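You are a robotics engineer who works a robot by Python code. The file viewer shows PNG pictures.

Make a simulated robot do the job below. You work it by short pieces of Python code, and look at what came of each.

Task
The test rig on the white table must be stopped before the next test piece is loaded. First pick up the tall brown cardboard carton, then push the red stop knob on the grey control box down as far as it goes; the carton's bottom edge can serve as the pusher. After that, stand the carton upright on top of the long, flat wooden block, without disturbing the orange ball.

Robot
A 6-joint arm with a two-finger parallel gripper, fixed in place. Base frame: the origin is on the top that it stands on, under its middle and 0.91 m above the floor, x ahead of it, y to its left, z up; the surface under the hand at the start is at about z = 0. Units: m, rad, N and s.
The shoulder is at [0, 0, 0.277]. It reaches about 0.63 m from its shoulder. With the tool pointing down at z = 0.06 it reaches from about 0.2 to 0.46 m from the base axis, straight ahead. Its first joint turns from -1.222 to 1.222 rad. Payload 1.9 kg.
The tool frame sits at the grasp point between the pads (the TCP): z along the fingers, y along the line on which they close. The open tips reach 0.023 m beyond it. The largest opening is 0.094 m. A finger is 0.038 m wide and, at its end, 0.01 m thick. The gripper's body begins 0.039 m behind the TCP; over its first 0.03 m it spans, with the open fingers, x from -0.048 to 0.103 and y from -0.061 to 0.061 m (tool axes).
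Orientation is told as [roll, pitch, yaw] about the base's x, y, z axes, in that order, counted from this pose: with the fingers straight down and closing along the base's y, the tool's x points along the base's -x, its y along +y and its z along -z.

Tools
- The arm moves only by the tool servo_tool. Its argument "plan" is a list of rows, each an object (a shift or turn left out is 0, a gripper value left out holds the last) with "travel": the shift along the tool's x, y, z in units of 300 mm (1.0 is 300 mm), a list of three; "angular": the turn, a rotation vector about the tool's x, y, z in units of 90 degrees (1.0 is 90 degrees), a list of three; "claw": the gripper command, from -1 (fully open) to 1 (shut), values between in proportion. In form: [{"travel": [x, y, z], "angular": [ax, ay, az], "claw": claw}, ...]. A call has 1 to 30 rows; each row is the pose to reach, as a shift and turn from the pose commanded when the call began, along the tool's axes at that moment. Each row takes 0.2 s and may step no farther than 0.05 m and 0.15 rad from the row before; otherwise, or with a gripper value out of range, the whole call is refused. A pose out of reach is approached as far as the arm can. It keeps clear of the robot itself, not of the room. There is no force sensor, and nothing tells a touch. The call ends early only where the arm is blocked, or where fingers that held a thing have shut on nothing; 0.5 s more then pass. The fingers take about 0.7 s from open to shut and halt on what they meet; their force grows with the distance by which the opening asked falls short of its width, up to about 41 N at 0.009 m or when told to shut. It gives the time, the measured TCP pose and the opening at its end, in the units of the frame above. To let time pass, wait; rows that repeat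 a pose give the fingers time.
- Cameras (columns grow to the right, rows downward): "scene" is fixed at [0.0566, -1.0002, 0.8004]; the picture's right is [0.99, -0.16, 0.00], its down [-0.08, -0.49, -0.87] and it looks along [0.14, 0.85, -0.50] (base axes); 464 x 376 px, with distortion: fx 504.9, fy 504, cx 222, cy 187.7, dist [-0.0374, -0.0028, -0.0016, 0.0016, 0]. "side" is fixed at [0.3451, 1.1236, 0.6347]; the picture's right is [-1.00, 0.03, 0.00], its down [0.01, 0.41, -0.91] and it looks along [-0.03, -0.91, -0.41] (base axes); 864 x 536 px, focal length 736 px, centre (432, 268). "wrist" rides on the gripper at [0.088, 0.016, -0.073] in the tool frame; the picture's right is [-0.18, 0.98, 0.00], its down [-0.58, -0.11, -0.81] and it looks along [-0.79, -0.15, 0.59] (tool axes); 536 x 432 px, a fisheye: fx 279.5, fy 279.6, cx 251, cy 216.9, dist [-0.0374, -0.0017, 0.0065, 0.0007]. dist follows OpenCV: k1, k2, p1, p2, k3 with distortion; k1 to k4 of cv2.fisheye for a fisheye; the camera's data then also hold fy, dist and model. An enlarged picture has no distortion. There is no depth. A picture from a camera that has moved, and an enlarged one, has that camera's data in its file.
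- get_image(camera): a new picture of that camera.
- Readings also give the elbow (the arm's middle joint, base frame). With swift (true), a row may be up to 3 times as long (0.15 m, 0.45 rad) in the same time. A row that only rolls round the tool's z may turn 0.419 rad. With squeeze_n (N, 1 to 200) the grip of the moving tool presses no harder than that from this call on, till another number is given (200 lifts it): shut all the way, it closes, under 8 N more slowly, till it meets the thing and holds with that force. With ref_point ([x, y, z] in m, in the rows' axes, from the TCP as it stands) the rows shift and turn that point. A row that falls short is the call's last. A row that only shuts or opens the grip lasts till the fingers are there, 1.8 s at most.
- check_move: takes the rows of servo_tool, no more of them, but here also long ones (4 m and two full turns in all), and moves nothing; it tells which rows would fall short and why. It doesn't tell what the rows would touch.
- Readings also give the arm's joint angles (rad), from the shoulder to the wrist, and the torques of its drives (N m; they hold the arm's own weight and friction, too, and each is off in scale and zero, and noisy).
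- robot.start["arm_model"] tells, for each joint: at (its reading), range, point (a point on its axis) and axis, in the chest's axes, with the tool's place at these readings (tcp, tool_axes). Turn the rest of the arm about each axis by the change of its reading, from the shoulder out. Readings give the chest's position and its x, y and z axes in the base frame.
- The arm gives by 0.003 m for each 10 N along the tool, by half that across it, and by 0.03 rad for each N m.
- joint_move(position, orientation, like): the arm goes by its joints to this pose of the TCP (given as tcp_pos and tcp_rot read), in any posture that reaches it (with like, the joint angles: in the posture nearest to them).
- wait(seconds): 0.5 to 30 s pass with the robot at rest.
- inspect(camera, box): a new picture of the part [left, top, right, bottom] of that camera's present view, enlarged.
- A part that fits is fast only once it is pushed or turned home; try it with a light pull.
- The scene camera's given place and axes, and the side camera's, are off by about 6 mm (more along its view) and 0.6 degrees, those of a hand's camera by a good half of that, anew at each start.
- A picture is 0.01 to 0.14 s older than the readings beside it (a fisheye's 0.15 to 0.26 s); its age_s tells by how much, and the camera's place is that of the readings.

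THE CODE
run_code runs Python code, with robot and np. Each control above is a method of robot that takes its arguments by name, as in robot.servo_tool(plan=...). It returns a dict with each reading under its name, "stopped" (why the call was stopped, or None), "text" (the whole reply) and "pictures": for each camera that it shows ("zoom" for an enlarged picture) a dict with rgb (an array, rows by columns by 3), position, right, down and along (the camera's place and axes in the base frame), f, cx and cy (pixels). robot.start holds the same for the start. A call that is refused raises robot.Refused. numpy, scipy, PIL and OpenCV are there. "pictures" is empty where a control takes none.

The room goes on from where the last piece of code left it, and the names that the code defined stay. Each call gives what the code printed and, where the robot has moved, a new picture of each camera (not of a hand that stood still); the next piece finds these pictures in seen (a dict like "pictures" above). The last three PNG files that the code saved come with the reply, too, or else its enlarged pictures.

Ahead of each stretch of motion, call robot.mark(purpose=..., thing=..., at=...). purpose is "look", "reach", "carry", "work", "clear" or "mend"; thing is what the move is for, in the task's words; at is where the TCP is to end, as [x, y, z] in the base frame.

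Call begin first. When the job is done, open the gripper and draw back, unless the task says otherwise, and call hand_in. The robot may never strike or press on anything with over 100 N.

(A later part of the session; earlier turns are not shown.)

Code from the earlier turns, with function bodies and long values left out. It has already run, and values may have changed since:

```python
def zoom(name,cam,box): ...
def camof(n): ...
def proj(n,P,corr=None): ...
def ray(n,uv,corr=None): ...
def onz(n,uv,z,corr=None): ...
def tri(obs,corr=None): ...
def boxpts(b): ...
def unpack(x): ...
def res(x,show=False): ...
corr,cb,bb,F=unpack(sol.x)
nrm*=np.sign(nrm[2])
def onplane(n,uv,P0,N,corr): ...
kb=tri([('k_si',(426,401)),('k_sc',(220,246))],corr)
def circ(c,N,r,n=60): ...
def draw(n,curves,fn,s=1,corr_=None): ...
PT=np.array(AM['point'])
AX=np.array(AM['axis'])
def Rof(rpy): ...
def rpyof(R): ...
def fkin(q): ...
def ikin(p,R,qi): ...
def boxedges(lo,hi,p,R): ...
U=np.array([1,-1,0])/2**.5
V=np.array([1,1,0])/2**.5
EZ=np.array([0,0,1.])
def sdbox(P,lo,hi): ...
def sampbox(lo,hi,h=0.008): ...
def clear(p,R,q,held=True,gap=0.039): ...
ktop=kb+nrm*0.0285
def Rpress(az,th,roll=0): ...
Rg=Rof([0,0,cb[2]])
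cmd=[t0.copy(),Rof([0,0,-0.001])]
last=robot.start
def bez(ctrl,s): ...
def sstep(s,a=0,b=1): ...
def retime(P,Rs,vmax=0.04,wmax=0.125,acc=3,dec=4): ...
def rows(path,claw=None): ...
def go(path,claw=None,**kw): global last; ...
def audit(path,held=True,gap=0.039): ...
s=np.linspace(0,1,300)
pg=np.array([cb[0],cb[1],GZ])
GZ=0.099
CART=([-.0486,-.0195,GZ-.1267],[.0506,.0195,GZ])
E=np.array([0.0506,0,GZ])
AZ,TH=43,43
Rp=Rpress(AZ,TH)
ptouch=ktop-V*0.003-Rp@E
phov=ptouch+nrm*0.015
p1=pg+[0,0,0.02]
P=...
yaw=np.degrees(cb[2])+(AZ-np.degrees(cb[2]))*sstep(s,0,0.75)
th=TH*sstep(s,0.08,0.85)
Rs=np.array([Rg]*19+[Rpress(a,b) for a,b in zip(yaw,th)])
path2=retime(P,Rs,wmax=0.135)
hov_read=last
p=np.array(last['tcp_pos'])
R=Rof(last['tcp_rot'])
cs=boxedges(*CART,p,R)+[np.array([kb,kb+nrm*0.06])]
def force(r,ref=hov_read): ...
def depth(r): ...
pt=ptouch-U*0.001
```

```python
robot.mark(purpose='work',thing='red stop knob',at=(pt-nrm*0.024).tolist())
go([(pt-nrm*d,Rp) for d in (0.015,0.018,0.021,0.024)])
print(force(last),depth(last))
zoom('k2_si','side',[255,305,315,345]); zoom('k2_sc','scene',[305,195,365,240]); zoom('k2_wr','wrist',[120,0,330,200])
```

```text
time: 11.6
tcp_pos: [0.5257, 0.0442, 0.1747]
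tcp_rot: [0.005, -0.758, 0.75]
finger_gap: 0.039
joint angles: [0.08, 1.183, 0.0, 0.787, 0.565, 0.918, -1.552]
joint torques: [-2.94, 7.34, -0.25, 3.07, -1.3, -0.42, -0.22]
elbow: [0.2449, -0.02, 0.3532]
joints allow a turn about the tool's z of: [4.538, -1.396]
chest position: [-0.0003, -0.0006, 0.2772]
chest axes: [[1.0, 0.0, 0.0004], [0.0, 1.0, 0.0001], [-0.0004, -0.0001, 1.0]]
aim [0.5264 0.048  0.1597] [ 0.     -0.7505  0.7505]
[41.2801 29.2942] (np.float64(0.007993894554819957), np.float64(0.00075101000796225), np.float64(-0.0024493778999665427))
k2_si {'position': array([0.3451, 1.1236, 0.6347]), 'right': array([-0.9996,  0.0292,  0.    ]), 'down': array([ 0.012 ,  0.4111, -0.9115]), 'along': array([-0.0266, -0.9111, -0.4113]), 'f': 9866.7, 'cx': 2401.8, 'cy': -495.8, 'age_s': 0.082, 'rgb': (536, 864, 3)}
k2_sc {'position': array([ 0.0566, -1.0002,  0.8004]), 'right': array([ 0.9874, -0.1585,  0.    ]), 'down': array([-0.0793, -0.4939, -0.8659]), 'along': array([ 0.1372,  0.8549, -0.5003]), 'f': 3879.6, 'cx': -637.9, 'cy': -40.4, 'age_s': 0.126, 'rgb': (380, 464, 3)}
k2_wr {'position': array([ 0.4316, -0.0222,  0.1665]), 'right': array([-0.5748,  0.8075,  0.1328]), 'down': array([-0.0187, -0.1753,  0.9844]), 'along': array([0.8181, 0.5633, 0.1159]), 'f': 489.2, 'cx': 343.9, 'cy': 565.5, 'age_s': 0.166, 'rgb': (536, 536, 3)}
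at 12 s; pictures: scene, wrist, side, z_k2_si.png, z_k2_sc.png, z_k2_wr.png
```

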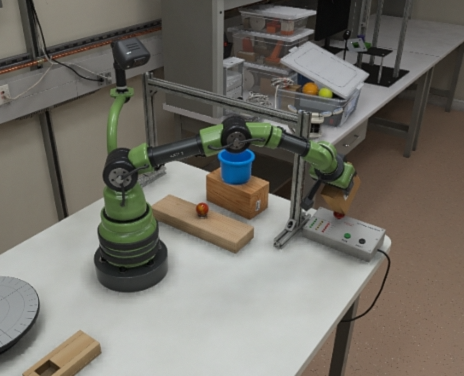

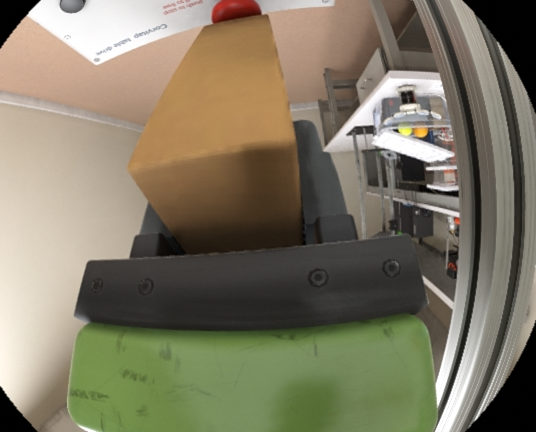

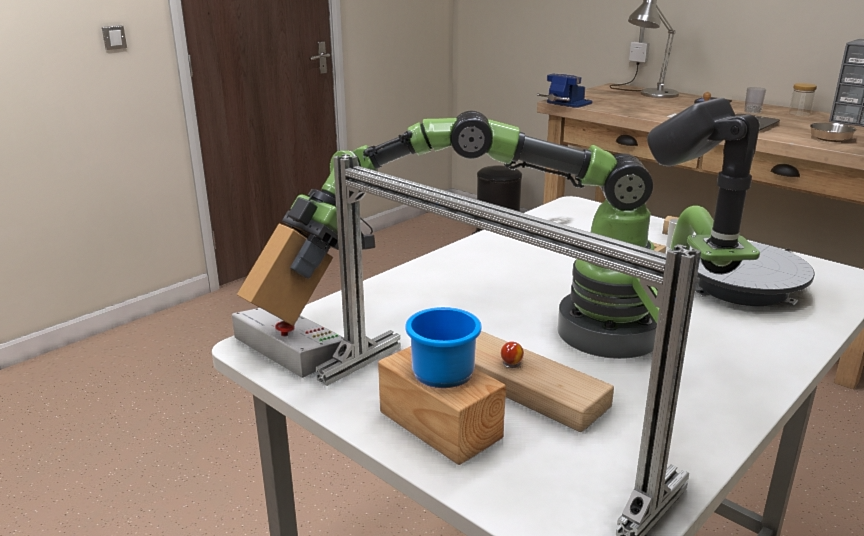

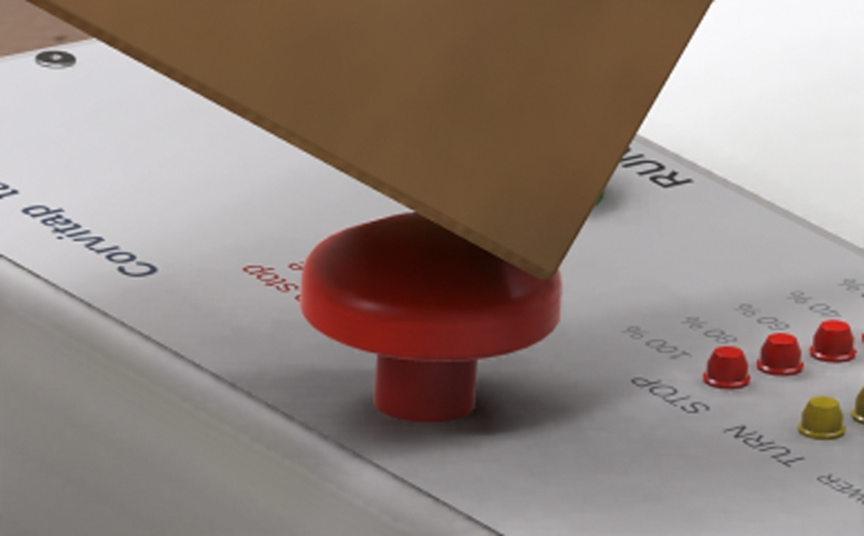

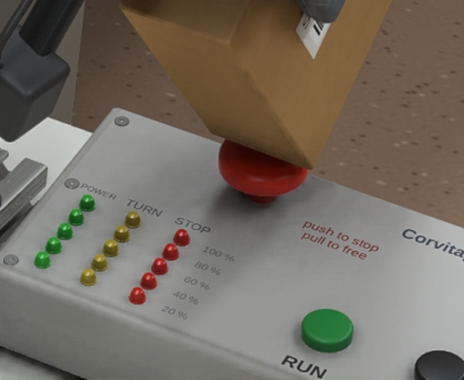

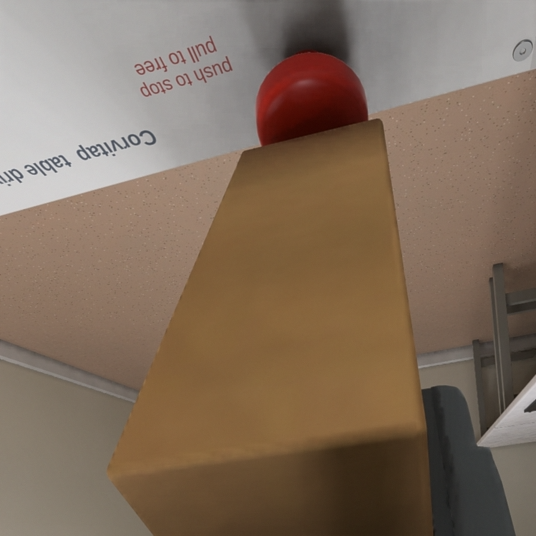

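```python
poff=pt+nrm*0.008
robot.mark(purpose='clear',thing='red stop knob',at=poff.tolist())
go([(pt-nrm*d,Rp) for d in (0.018,0.008,-0.002,-0.008)])
print(force(last),depth(last))
zoom('k3_si','side',[255,305,315,345]); zoom('k3_sc','scene',[305,195,365,240]); zoom('k3_wr','wrist',[120,0,330,200])
```

```text
time: 12.9
tcp_pos: [0.5223, 0.043, 0.1907]
tcp_rot: [-0.006, -0.748, 0.756]
finger_gap: 0.039
joint angles: [0.079, 1.133, 0.0, 0.812, 0.525, 0.934, -1.52]
joint torques: [-0.21, -14.28, -0.22, -4.06, 0.81, -0.1, 0.0]
elbow: [0.2426, -0.0194, 0.364]
joints allow a turn about the tool's z of: [4.538, -1.396]
chest position: [-0.0002, -0.0006, 0.2772]
chest axes: [[1.0, 0.0, 0.0], [0.0, 1.0, 0.0], [0.0, 0.0, 1.0]]
aim [0.5223 0.0439 0.1911] [ 0.     -0.7505  0.7505]
[-1.3637  1.2884] (np.float64(-0.008231134351484924), np.float64(6.461349189577242e-05), np.float64(-0.003810880890108631))
k3_si {'position': array([0.3451, 1.1236, 0.6347]), 'right': array([-0.9996,  0.0292,  0.    ]), 'down': array([ 0.012 ,  0.4111, -0.9115]), 'along': array([-0.0266, -0.9111, -0.4113]), 'f': 9866.7, 'cx': 2401.8, 'cy': -495.8, 'age_s': 0.095, 'rgb': (536, 864, 3)}
k3_sc {'position': array([ 0.0566, -1.0002,  0.8004]), 'right': array([ 0.9874, -0.1585,  0.    ]), 'down': array([-0.0793, -0.4939, -0.8659]), 'along': array([ 0.1372,  0.8549, -0.5003]), 'f': 3879.6, 'cx': -637.9, 'cy': -40.4, 'age_s': 0.072, 'rgb': (380, 464, 3)}
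k3_wr {'position': array([ 0.4291, -0.0244,  0.1839]), 'right': array([-0.5724,  0.811 ,  0.1208]), 'down': array([-0.0193, -0.1606,  0.9869]), 'along': array([0.8198, 0.5626, 0.1075]), 'f': 489.2, 'cx': 343.9, 'cy': 565.5, 'age_s': 0.179, 'rgb': (536, 536, 3)}
at 13 s; pictures: scene, wrist, side, z_k3_si.png, z_k3_sc.png, z_k3_wr.png
```

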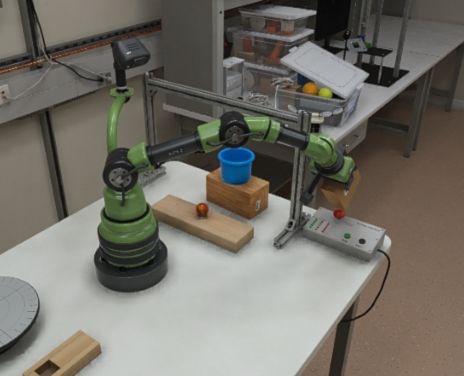

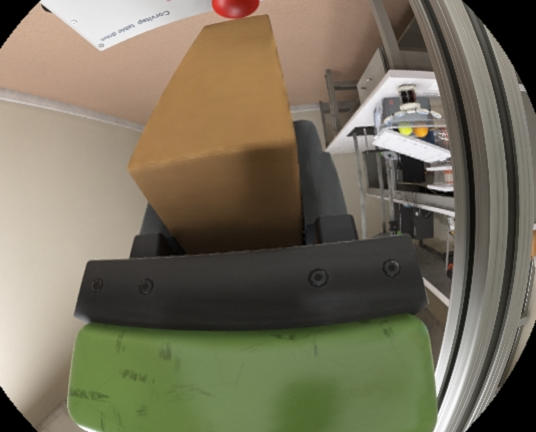

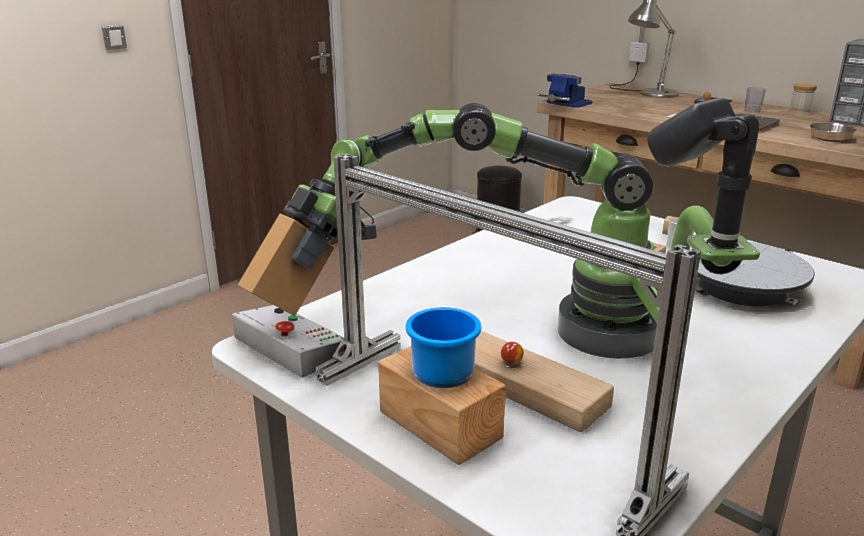

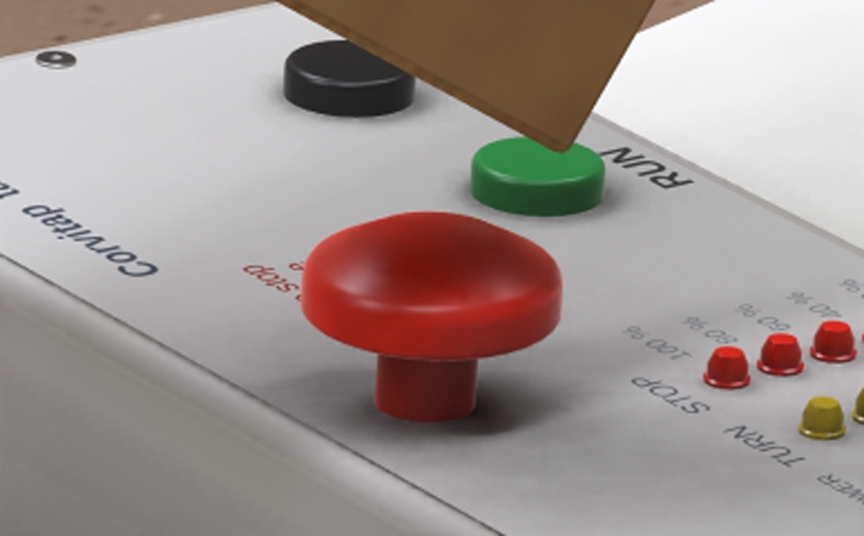

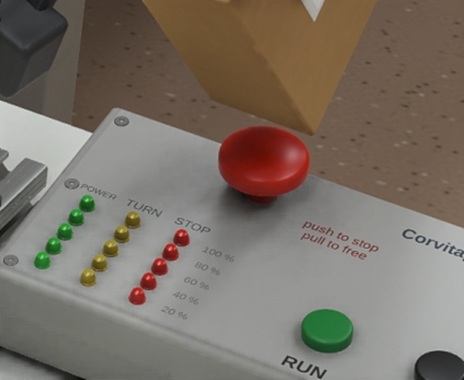

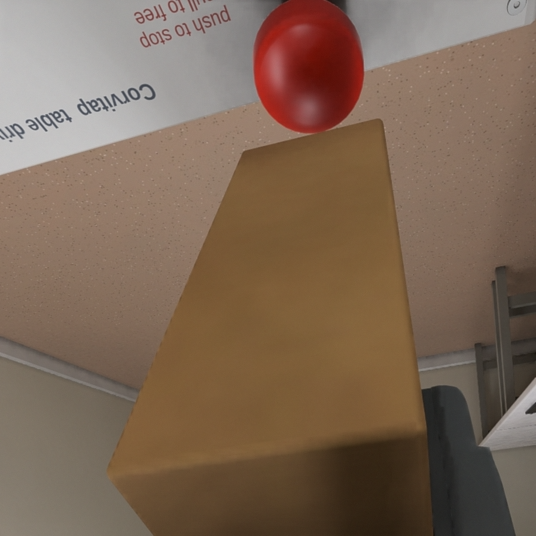

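```python
ub=np.array([np.cos(bb[2]),np.sin(bb[2]),0]); bc=np.array([bb[0],bb[1],0])
print('ball along block',(F['ball']-bc)@ub)
pp=bc+ub*0.088+EZ*(bb[5]+0.0995); Rpl=Rof([0,0,bb[2]]); pph=pp+EZ*0.015
P=bez([poff,poff-V*0.03+EZ*0.02,poff-V*0.14+EZ*0.02+U*0.005,[0.35,-0.09,0.21],[0.29,0.02,0.205],pph+EZ*0.06,pph+EZ*0.04,pph],s)
yaw=AZ+(np.degrees(bb[2])-AZ)*sstep(s,0.15,0.9); th=TH*(1-sstep(s,0.08,0.7))
Rs=np.array([Rpress(a,b) for a,b in zip(yaw,th)])
path3=retime(P,Rs,wmax=0.135); audit(path3)
print(pp,len(path3),robot.check_move(plan=rows(path3))['text'])
```

```text
ball along block 0.0004073400956864077
[0.517 0.038 0.195] [ 0.09  1.09  0.89  0.56  0.92 -1.56] 0.0 [((0.026, 'green'), 'post'), ((0.042, 'green'), 'bar')] low 0.088
[0.502 0.024 0.201] [ 0.13  1.01  1.04  0.63  0.89 -1.66] 0.0 [((0.027, 'green'), 'post'), ((0.045, 'green'), 'bar')] low 0.094
[0.476 0.002 0.205] [ 0.18  0.91  1.22  0.65  0.87 -1.74] 0.0 [((0.035, 'rail'), 'post'), ((0.054, 'green'), 'bar')] low 0.097
[ 0.447 -0.015  0.207] [ 0.21  0.8   1.4   0.61  0.81 -1.7 ] 0.0 [((0.042, 'fing'), 'post'), ((0.065, 'rail'), 'bar')] low 0.098
[ 0.423 -0.024  0.208] [ 0.21  0.7   1.54  0.53  0.73 -1.55] 0.0 [((0.05, 'cart'), 'post'), ((0.058, 'cart'), 'foot')] low 0.098
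[ 0.402 -0.027  0.209] [ 0.19  0.63  1.64  0.42  0.66 -1.34] 0.0 [((0.048, 'cart'), 'post'), ((0.053, 'cart'), 'foot')] low 0.097
[ 0.384 -0.027  0.209] [ 0.16  0.58  1.72  0.27  0.63 -1.08] 0.0 [((0.048, 'cart'), 'post'), ((0.056, 'cart'), 'foot')] low 0.098
[ 0.367 -0.023  0.208] [ 0.13  0.54  1.78  0.11  0.63 -0.82] 0.0 [((0.05, 'cart'), 'post'), ((0.059, 'cart'), 'foot')] low 0.098
[ 0.352 -0.017  0.208] [ 0.08  0.51  1.82 -0.03  0.66 -0.57] 0.0 [((0.056, 'cart'), 'post'), ((0.061, 'cart'), 'foot')] low 0.099
[ 0.337 -0.009  0.207] [ 0.04  0.48  1.85 -0.13  0.7  -0.36] 0.0 [((0.061, 'cart'), 'foot'), ((0.063, 'cart'), 'post')] low 0.1
[0.323 0.    0.207] [-0.    0.47  1.88 -0.2   0.76 -0.18] 0.0 [((0.06, 'cart'), 'foot'), ((0.068, 'cart'), 'block')] low 0.101
[0.31  0.011 0.206] [-0.04  0.46  1.9  -0.24  0.81 -0.02] 0.0 [((0.058, 'cart'), 'foot'), ((0.067, 'cart'), 'block')] low 0.102
[0.298 0.023 0.204] [-0.09  0.44  1.93 -0.24  0.84  0.13] 0.0 [((0.056, 'cart'), 'foot'), ((0.067, 'cart'), 'block')] low 0.103
[0.286 0.037 0.202] [-0.13  0.43  1.96 -0.24  0.86  0.28] 0.0 [((0.055, 'cart'), 'foot'), ((0.067, 'cart'), 'block')] low 0.103
[0.275 0.051 0.199] [-0.18  0.42  2.   -0.22  0.84  0.46] 0.0 [((0.059, 'cart'), 'foot'), ((0.065, 'cart'), 'block')] low 0.1
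[0.264 0.067 0.195] [-0.25  0.41  2.04 -0.21  0.8   0.66] 0.0 [((0.048, 'cart'), 'ball'), ((0.06, 'cart'), 'block')] low 0.096
[0.256 0.08  0.186] [-0.3   0.42  2.08 -0.19  0.74  0.84] 0.0 [((0.032, 'cart'), 'ball'), ((0.052, 'cart'), 'block')] low 0.087
[0.25  0.089 0.169] [-0.34  0.47  2.12 -0.16  0.64  0.95] 0.0 [((0.02, 'cart'), 'ball'), ((0.034, 'cart'), 'block')] low 0.07
[0.25  0.09  0.155] [-0.35  0.52  2.13 -0.14  0.57  0.97] 0.0 [((0.019, 'cart'), 'ball'), ((0.02, 'cart'), 'block')] low 0.056
[0.25 0.09 0.15] [-0.35  0.53  2.14 -0.14  0.55  0.97] 0.0 [((0.016, 'cart'), 'block'), ((0.019, 'cart'), 'ball')] low 0.051
[0.2497 0.0901 0.1352] 20 every row is in reach
at 13 s; pictures: scene, wrist, side
```

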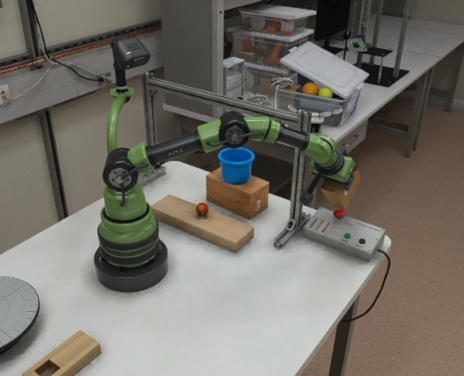

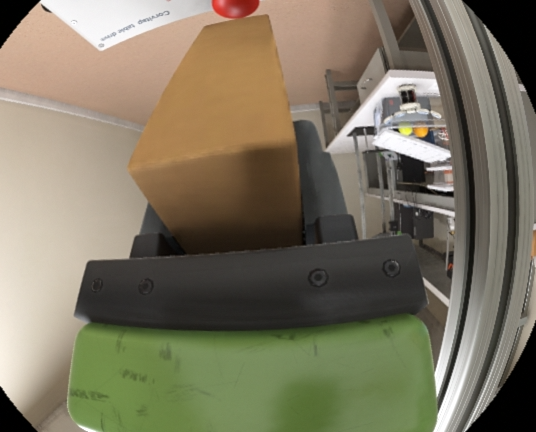

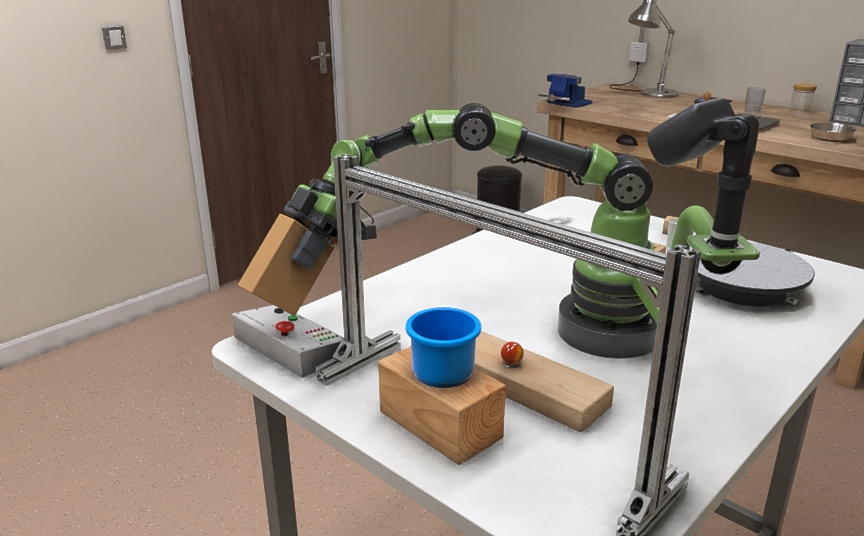

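```python
robot.mark(purpose='carry',thing='tall brown cardboard carton, onto the long, flat wooden block',at=pp.tolist())
go(path3)
pl_hov=last
zoom('q_sc','scene',[175,160,275,260]); zoom('q_si','side',[430,250,560,385]); zoom('q_wr','wrist',[120,0,330,200])
p=np.array(last['tcp_pos']);R=Rof(last['tcp_rot'])
foot=np.array([[x,y,GZ] for x,y in [(-.0486,-.0195),(.0506,-.0195),(.0506,.0195),(-.0486,.0195),(-.0486,-.0195)]])@R.T+p; print(foot); foot[:,2]=bb[5]
cs=boxedges(*CART,p,R)+[foot]
draw('q_si',cs,'o1.png');draw('q_sc',cs,'o2.png',2)
```

```text
time: 17.3
tcp_pos: [0.2492, 0.0908, 0.1506]
tcp_rot: [-0.004, -0.001, -0.771]
finger_gap: 0.039
joint angles: [-0.347, 0.534, 0.0, 2.138, -0.141, 0.545, 0.981]
joint torques: [-0.38, -7.59, -0.24, -1.71, 0.09, -0.07, 0.02]
elbow: [0.1447, 0.0538, 0.4852]
joints allow a turn about the tool's z of: [1.92, -4.014]
chest position: [-0.0002, -0.0006, 0.2772]
chest axes: [[1.0, 0.0, 0.0], [0.0, 1.0, 0.0], [0.0, 0.0, 1.0]]
aim [0.2497 0.0901 0.1502] [ 0.      0.     -0.7678]
q_sc {'position': array([ 0.0566, -1.0002,  0.8004]), 'right': array([ 0.9874, -0.1585,  0.    ]), 'down': array([-0.0793, -0.4939, -0.8659]), 'along': array([ 0.1372,  0.8549, -0.5003]), 'f': 1912.3, 'cx': 220.7, 'cy': 105.0, 'age_s': 0.076, 'rgb': (380, 464, 3)}
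q_si {'position': array([0.3451, 1.1236, 0.6347]), 'right': array([-0.9996,  0.0292,  0.    ]), 'down': array([ 0.012 ,  0.4111, -0.9115]), 'along': array([-0.0266, -0.9111, -0.4113]), 'f': 2923.5, 'cx': 181.9, 'cy': 71.5, 'age_s': 0.099, 'rgb': (536, 864, 3)}
q_wr {'position': array([0.1986, 0.1629, 0.2223]), 'right': array([ 0.8171,  0.5765, -0.0009]), 'down': array([ 0.3409, -0.4819,  0.8072]), 'along': array([ 0.4649, -0.6599, -0.5903]), 'f': 489.2, 'cx': 343.9, 'cy': 565.5, 'age_s': 0.183, 'rgb': (536, 536, 3)}
[[0.2703 0.0426 0.0517]
 [0.1991 0.1117 0.0516]
 [0.2263 0.1397 0.0515]
 [0.2974 0.0706 0.0516]
 [0.2703 0.0426 0.0517]]
at 17 s; pictures: scene, wrist, side, z_q_wr.png, o1.png, o2.png
```

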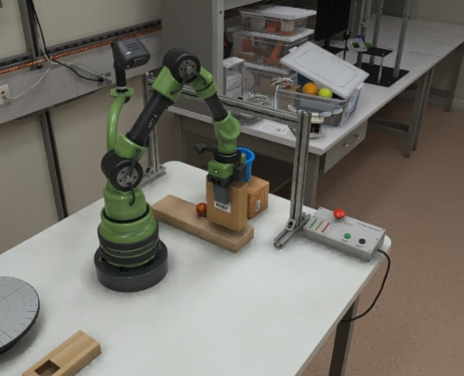

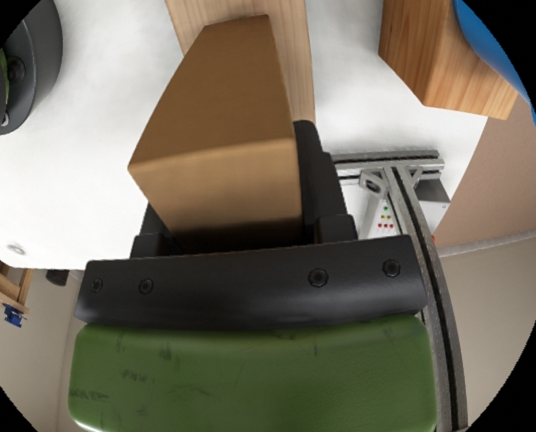

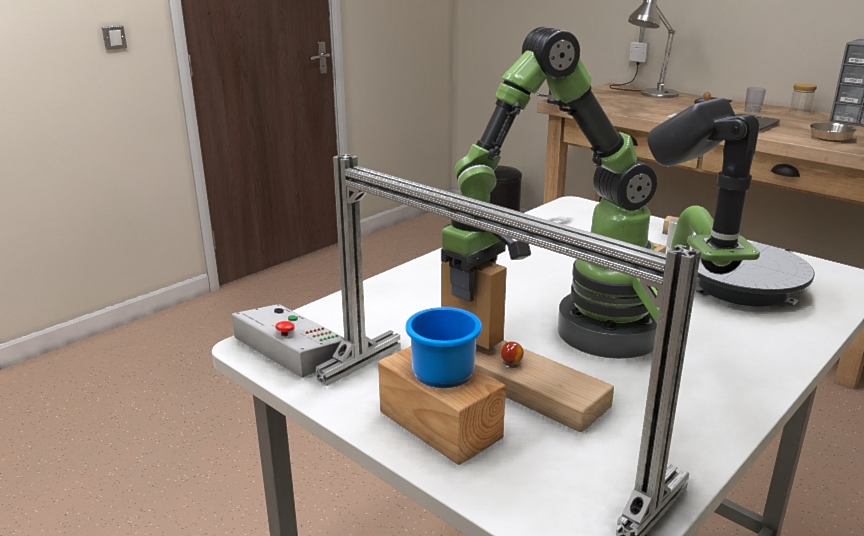

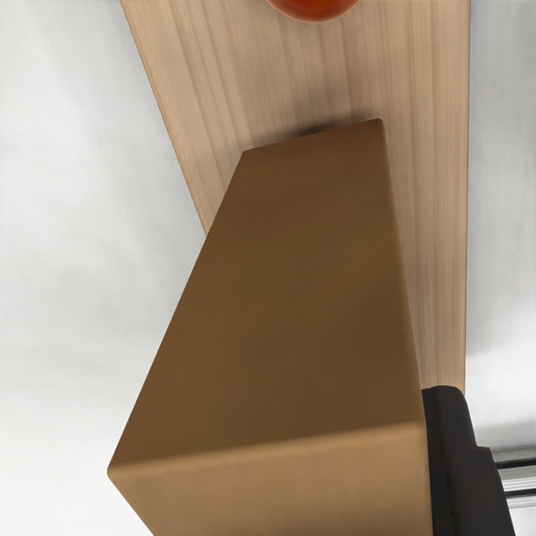

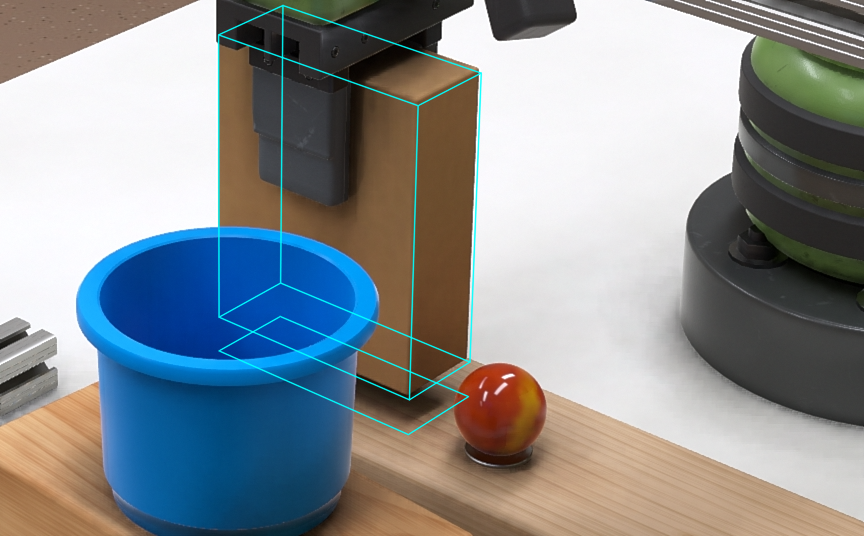

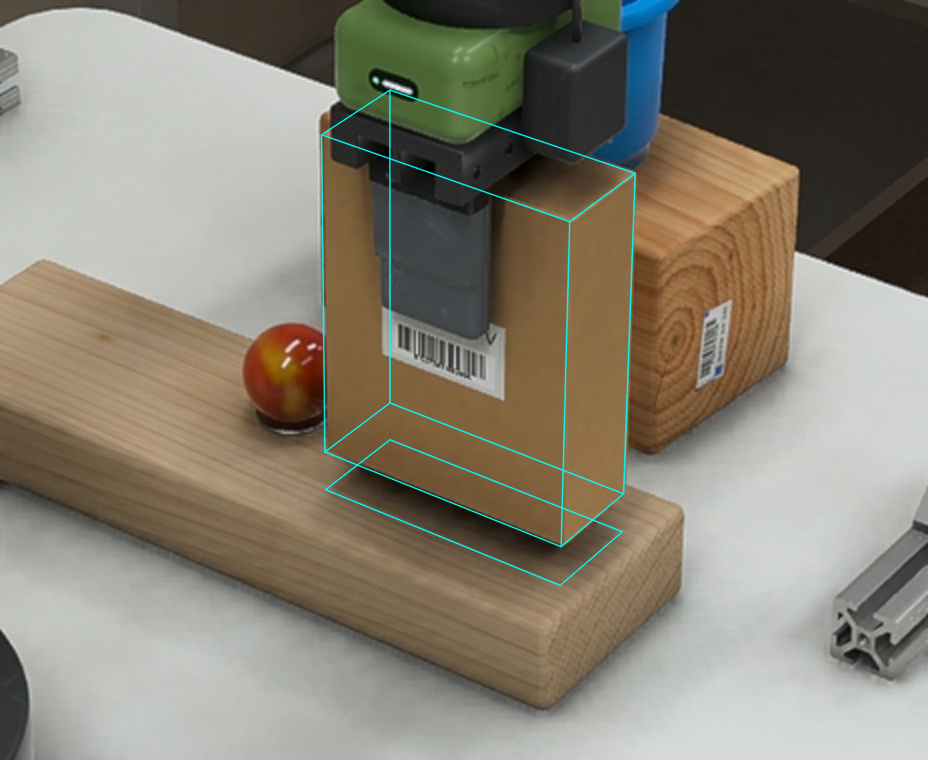

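```python
go([(np.r_[pp[:2],z],Rpl) for z in (0.145,0.139,0.1355,0.1338,0.1328)])
print(np.array(last['joint torques'])-np.array(pl_hov['joint torques']))
zoom('q2_sc','scene',[190,190,265,255]); zoom('q2_si','side',[460,320,540,380])
```

```text
time: 18.5
tcp_pos: [0.2512, 0.0897, 0.1371]
tcp_rot: [-0.001, 0.0, -0.77]
finger_gap: 0.039
joint angles: [-0.342, 0.583, 0.0, 2.143, -0.126, 0.482, 0.991]
joint torques: [-0.21, -4.1, -0.23, -1.16, -0.04, -0.11, 0.03]
elbow: [0.1519, 0.0538, 0.477]
joints allow a turn about the tool's z of: [1.92, -4.014]
chest position: [-0.0002, -0.0006, 0.2772]
chest axes: [[1.0, 0.0, 0.0001], [0.0, 1.0, 0.0], [-0.0001, 0.0, 1.0]]
aim [0.2497 0.0901 0.1328] [ 0.      0.     -0.7678]
[ 0.17  3.49  0.01  0.55 -0.13 -0.04  0.01]
q2_sc {'position': array([ 0.0566, -1.0002,  0.8004]), 'right': array([ 0.9874, -0.1585,  0.    ]), 'down': array([-0.0793, -0.4939, -0.8659]), 'along': array([ 0.1372,  0.8549, -0.5003]), 'f': 2941.2, 'cx': 200.0, 'cy': -13.6, 'age_s': 0.123, 'rgb': (380, 464, 3)}
q2_si {'position': array([0.3451, 1.1236, 0.6347]), 'right': array([-0.9996,  0.0292,  0.    ]), 'down': array([ 0.012 ,  0.4111, -0.9115]), 'along': array([-0.0266, -0.9111, -0.4113]), 'f': 6577.8, 'cx': -175.5, 'cy': -464.5, 'age_s': 0.079, 'rgb': (536, 864, 3)}
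at 19 s; pictures: scene, wrist, side, z_q2_sc.png, z_q2_si.png
```

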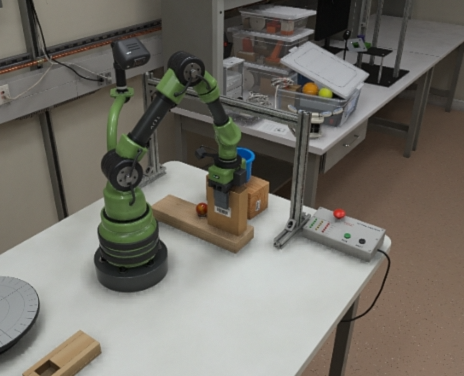

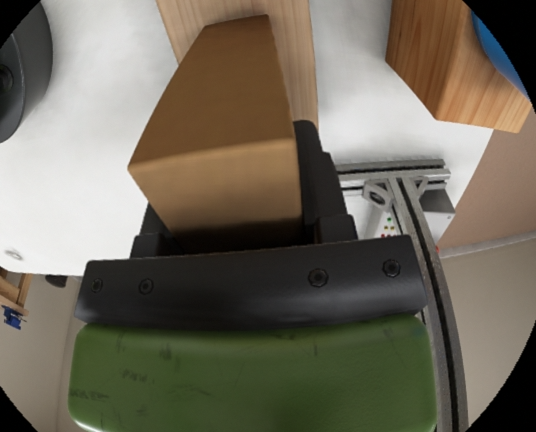

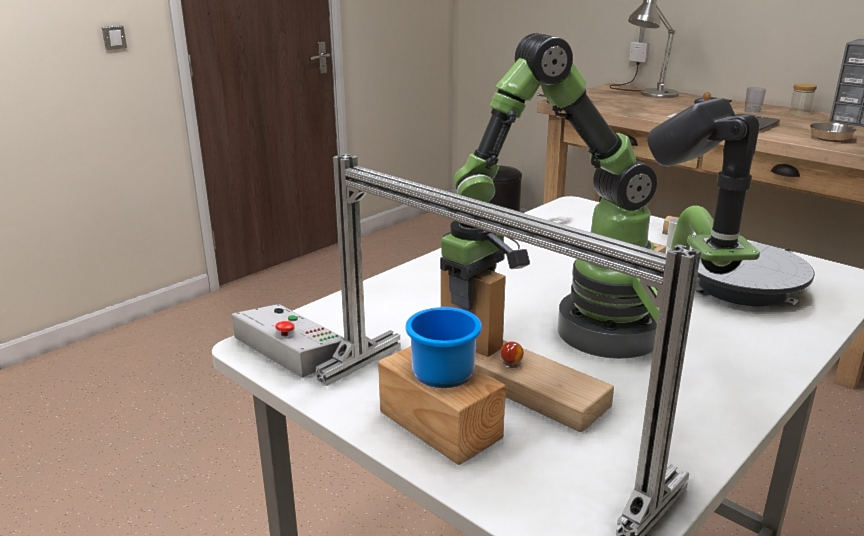

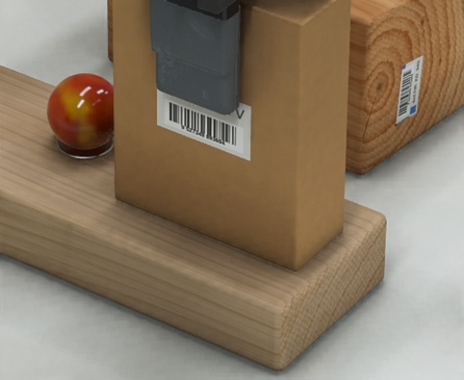

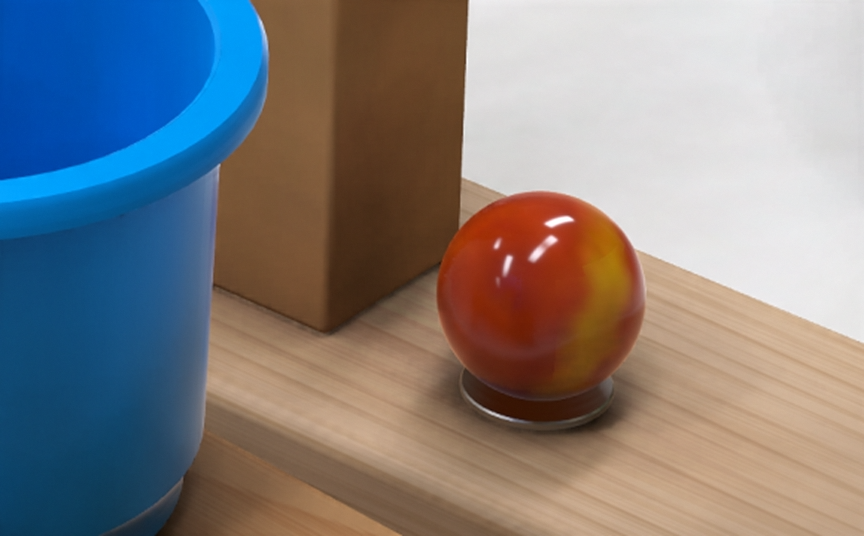

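```python
pe=np.r_[pp[:2],0.27]-V*0.025
P=np.r_[np.linspace(cmd[0],np.r_[pp[:2],0.20],40)[:-1],bez([np.r_[pp[:2],0.20],np.r_[pp[:2],0.24],pe],s)]
path4=retime(P,np.array([Rpl]*len(P)),vmax=0.035); audit(path4,False,0.094)
ck=robot.check_move(plan=rows(path4))['text']; print(ck)
q=np.array(last['joint angles']); mins=[]
for p_,R_ in path4:
    q,_=ikin(p_,R_,q); mins.append(min(v[0] for v in clear(p_,R_,q,False,0.094).values()))
assert min(mins)>0.02 and 'every row' in ck
robot.mark(purpose='clear',thing='tall brown cardboard carton',at=pe.tolist())
go([(cmd[0],cmd[1])],-1)
assert last['finger_gap']>0.08
go(path4,-1)
zoom('f_sc','scene',[145,160,275,265]); zoom('f_si','side',[450,320,630,440]); zoom('k4_si','side',[255,305,315,345])
```

```text
[0.25 0.09 0.14] [-0.35  0.57  2.14 -0.13  0.49  0.99] 0.0 [((0.034, 'fing'), 'cup'), ((0.062, 'fing'), 'tall')] low 
[0.25  0.09  0.157] [-0.35  0.51  2.13 -0.15  0.58  0.97] 0.0 [((0.034, 'fing'), 'cup'), ((0.069, 'green'), 'bar')] low 
[0.25  0.09  0.185] [-0.35  0.42  2.1  -0.19  0.72  0.93] 0.0 [((0.034, 'fing'), 'cup'), ((0.065, 'green'), 'bar')] low 
[0.249 0.089 0.215] [-0.34  0.34  2.05 -0.23  0.88  0.88] 0.0 [((0.042, 'fing'), 'cup'), ((0.062, 'fing'), 'bar')] low 
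[0.244 0.085 0.241] [-0.33  0.26  2.02 -0.27  1.01  0.83] 0.0 [((0.064, 'fing'), 'bar'), ((0.065, 'fing'), 'cup')] low 
[0.238 0.079 0.258] [-0.32  0.19  2.01 -0.3   1.1   0.79] 0.0 [((0.072, 'fing'), 'bar'), ((0.083, 'fing'), 'cup')] low 
[0.234 0.074 0.267] [-0.31  0.16  2.01 -0.31  1.14  0.76] 0.0 [((0.079, 'fing'), 'bar'), ((0.095, 'fing'), 'cup')] low 
[0.232 0.072 0.27 ] [-0.3   0.14  2.01 -0.32  1.16  0.75] 0.0 [((0.081, 'fing'), 'bar'), ((0.099, 'fing'), 'cup')] low 
every row is in reach
time: 19.3
tcp_pos: [0.2496, 0.0898, 0.1317]
tcp_rot: [-0.001, 0.0, -0.769]
finger_gap: 0.0934
joint angles: [-0.344, 0.599, 0.0, 2.149, -0.119, 0.459, 0.998]
joint torques: [-0.35, -7.81, -0.25, -1.21, 0.01, -0.06, 0.02]
elbow: [0.1549, 0.0563, 0.4799]
joints allow a turn about the tool's z of: [1.92, -4.014]
chest position: [-0.0002, -0.0006, 0.2772]
chest axes: [[1.0, 0.0, 0.0], [0.0, 1.0, 0.0], [0.0, 0.0, 1.0]]
aim [0.2497 0.0901 0.1328] [ 0.      0.     -0.7678]
time: 21.4
tcp_pos: [0.2325, 0.071, 0.2687]
tcp_rot: [-0.001, 0.0, -0.769]
finger_gap: 0.0934
joint angles: [-0.3, 0.145, 0.0, 2.016, -0.316, 1.152, 0.756]
joint torques: [0.13, -5.8, -0.23, -2.91, -0.09, 0.06, -0.04]
elbow: [0.0578, 0.015, 0.5285]
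joints allow a turn about the tool's z of: [2.269, -3.665]
chest position: [-0.0002, -0.0006, 0.2772]
chest axes: [[1.0, 0.0, 0.0], [0.0, 1.0, 0.0], [0.0, 0.0, 1.0]]
aim [0.232  0.0724 0.27  ] [ 0.      0.     -0.7678]
f_sc {'position': array([ 0.0566, -1.0002,  0.8004]), 'right': array([ 0.9874, -0.1585,  0.    ]), 'down': array([-0.0793, -0.4939, -0.8659]), 'along': array([ 0.1372,  0.8549, -0.5003]), 'f': 1798.2, 'cx': 275.1, 'cy': 101.1, 'age_s': 0.098, 'rgb': (380, 464, 3)}
f_si {'position': array([0.3451, 1.1236, 0.6347]), 'right': array([-0.9996,  0.0292,  0.    ]), 'down': array([ 0.012 ,  0.4111, -0.9115]), 'along': array([-0.0266, -0.9111, -0.4113]), 'f': 3288.9, 'cx': -50.4, 'cy': -232.3, 'age_s': 0.121, 'rgb': (536, 864, 3)}
k4_si {'position': array([0.3451, 1.1236, 0.6347]), 'right': array([-0.9996,  0.0292,  0.    ]), 'down': array([ 0.012 ,  0.4111, -0.9115]), 'along': array([-0.0266, -0.9111, -0.4113]), 'f': 9866.7, 'cx': 2401.8, 'cy': -495.8, 'age_s': 0.121, 'rgb': (536, 864, 3)}
at 21 s; pictures: scene, wrist, side, z_f_sc.png, z_f_si.png, z_k4_si.png
```

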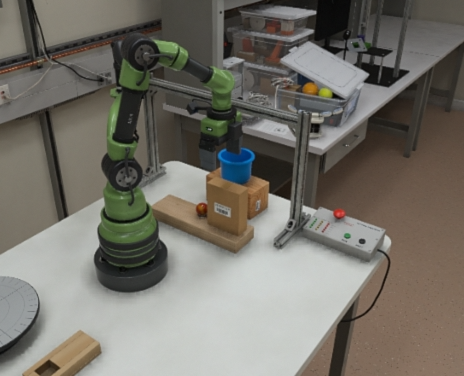

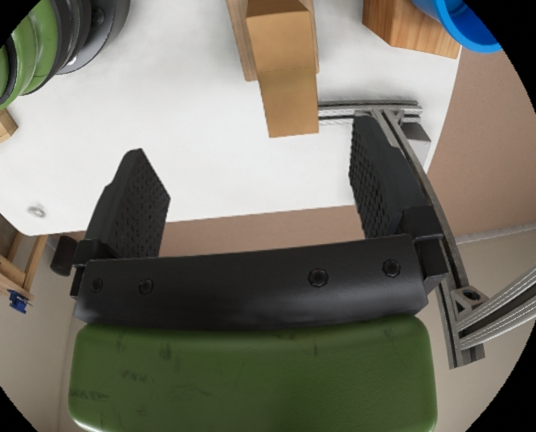

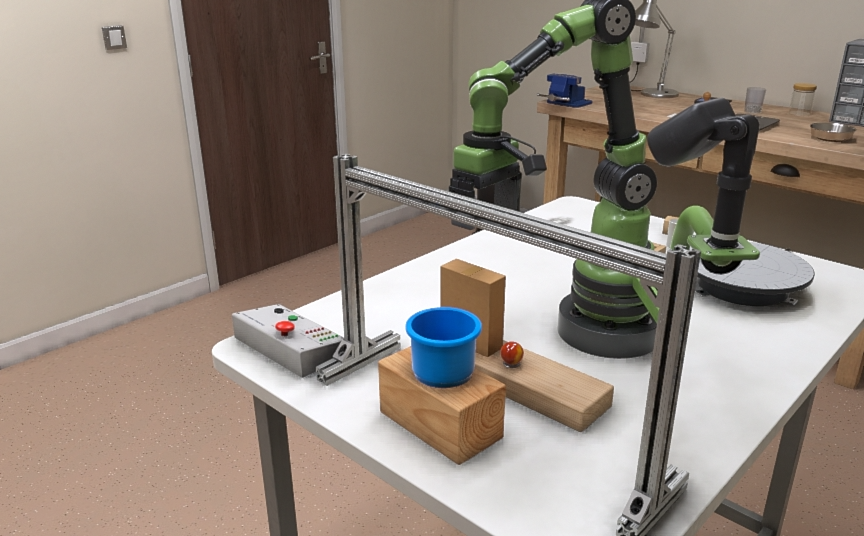

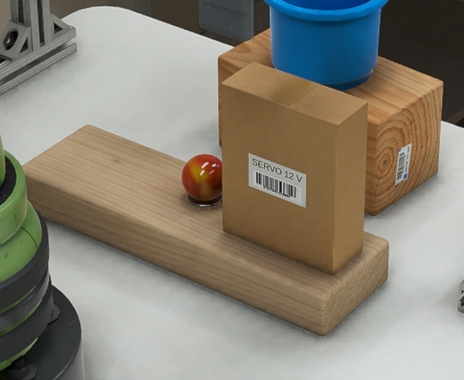

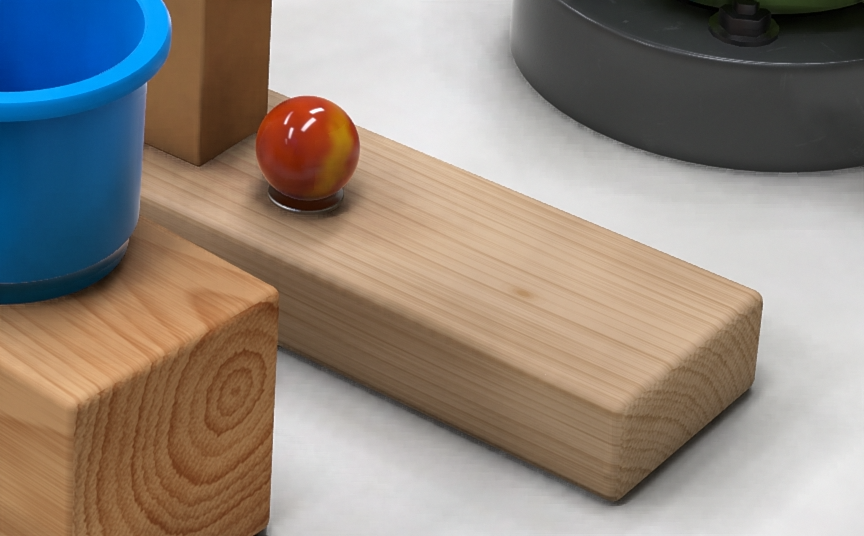

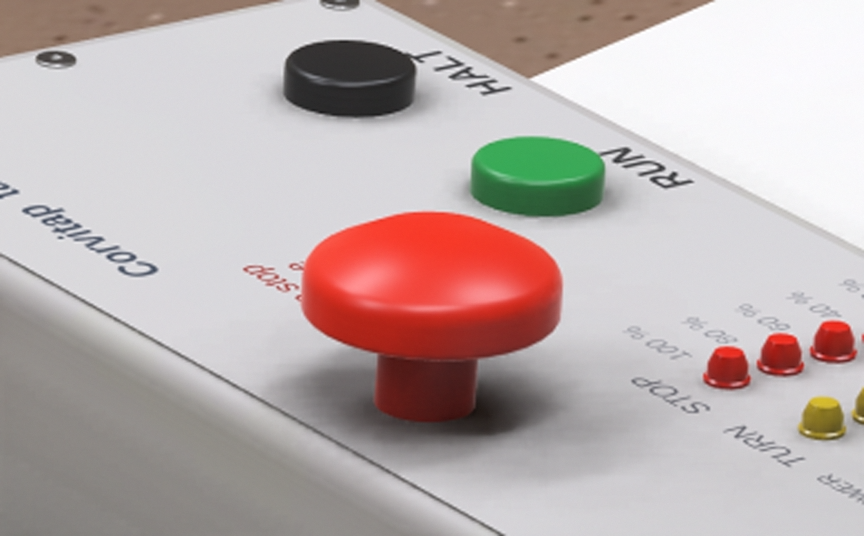

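Request:
hand_in()

```text
Handed in.
```

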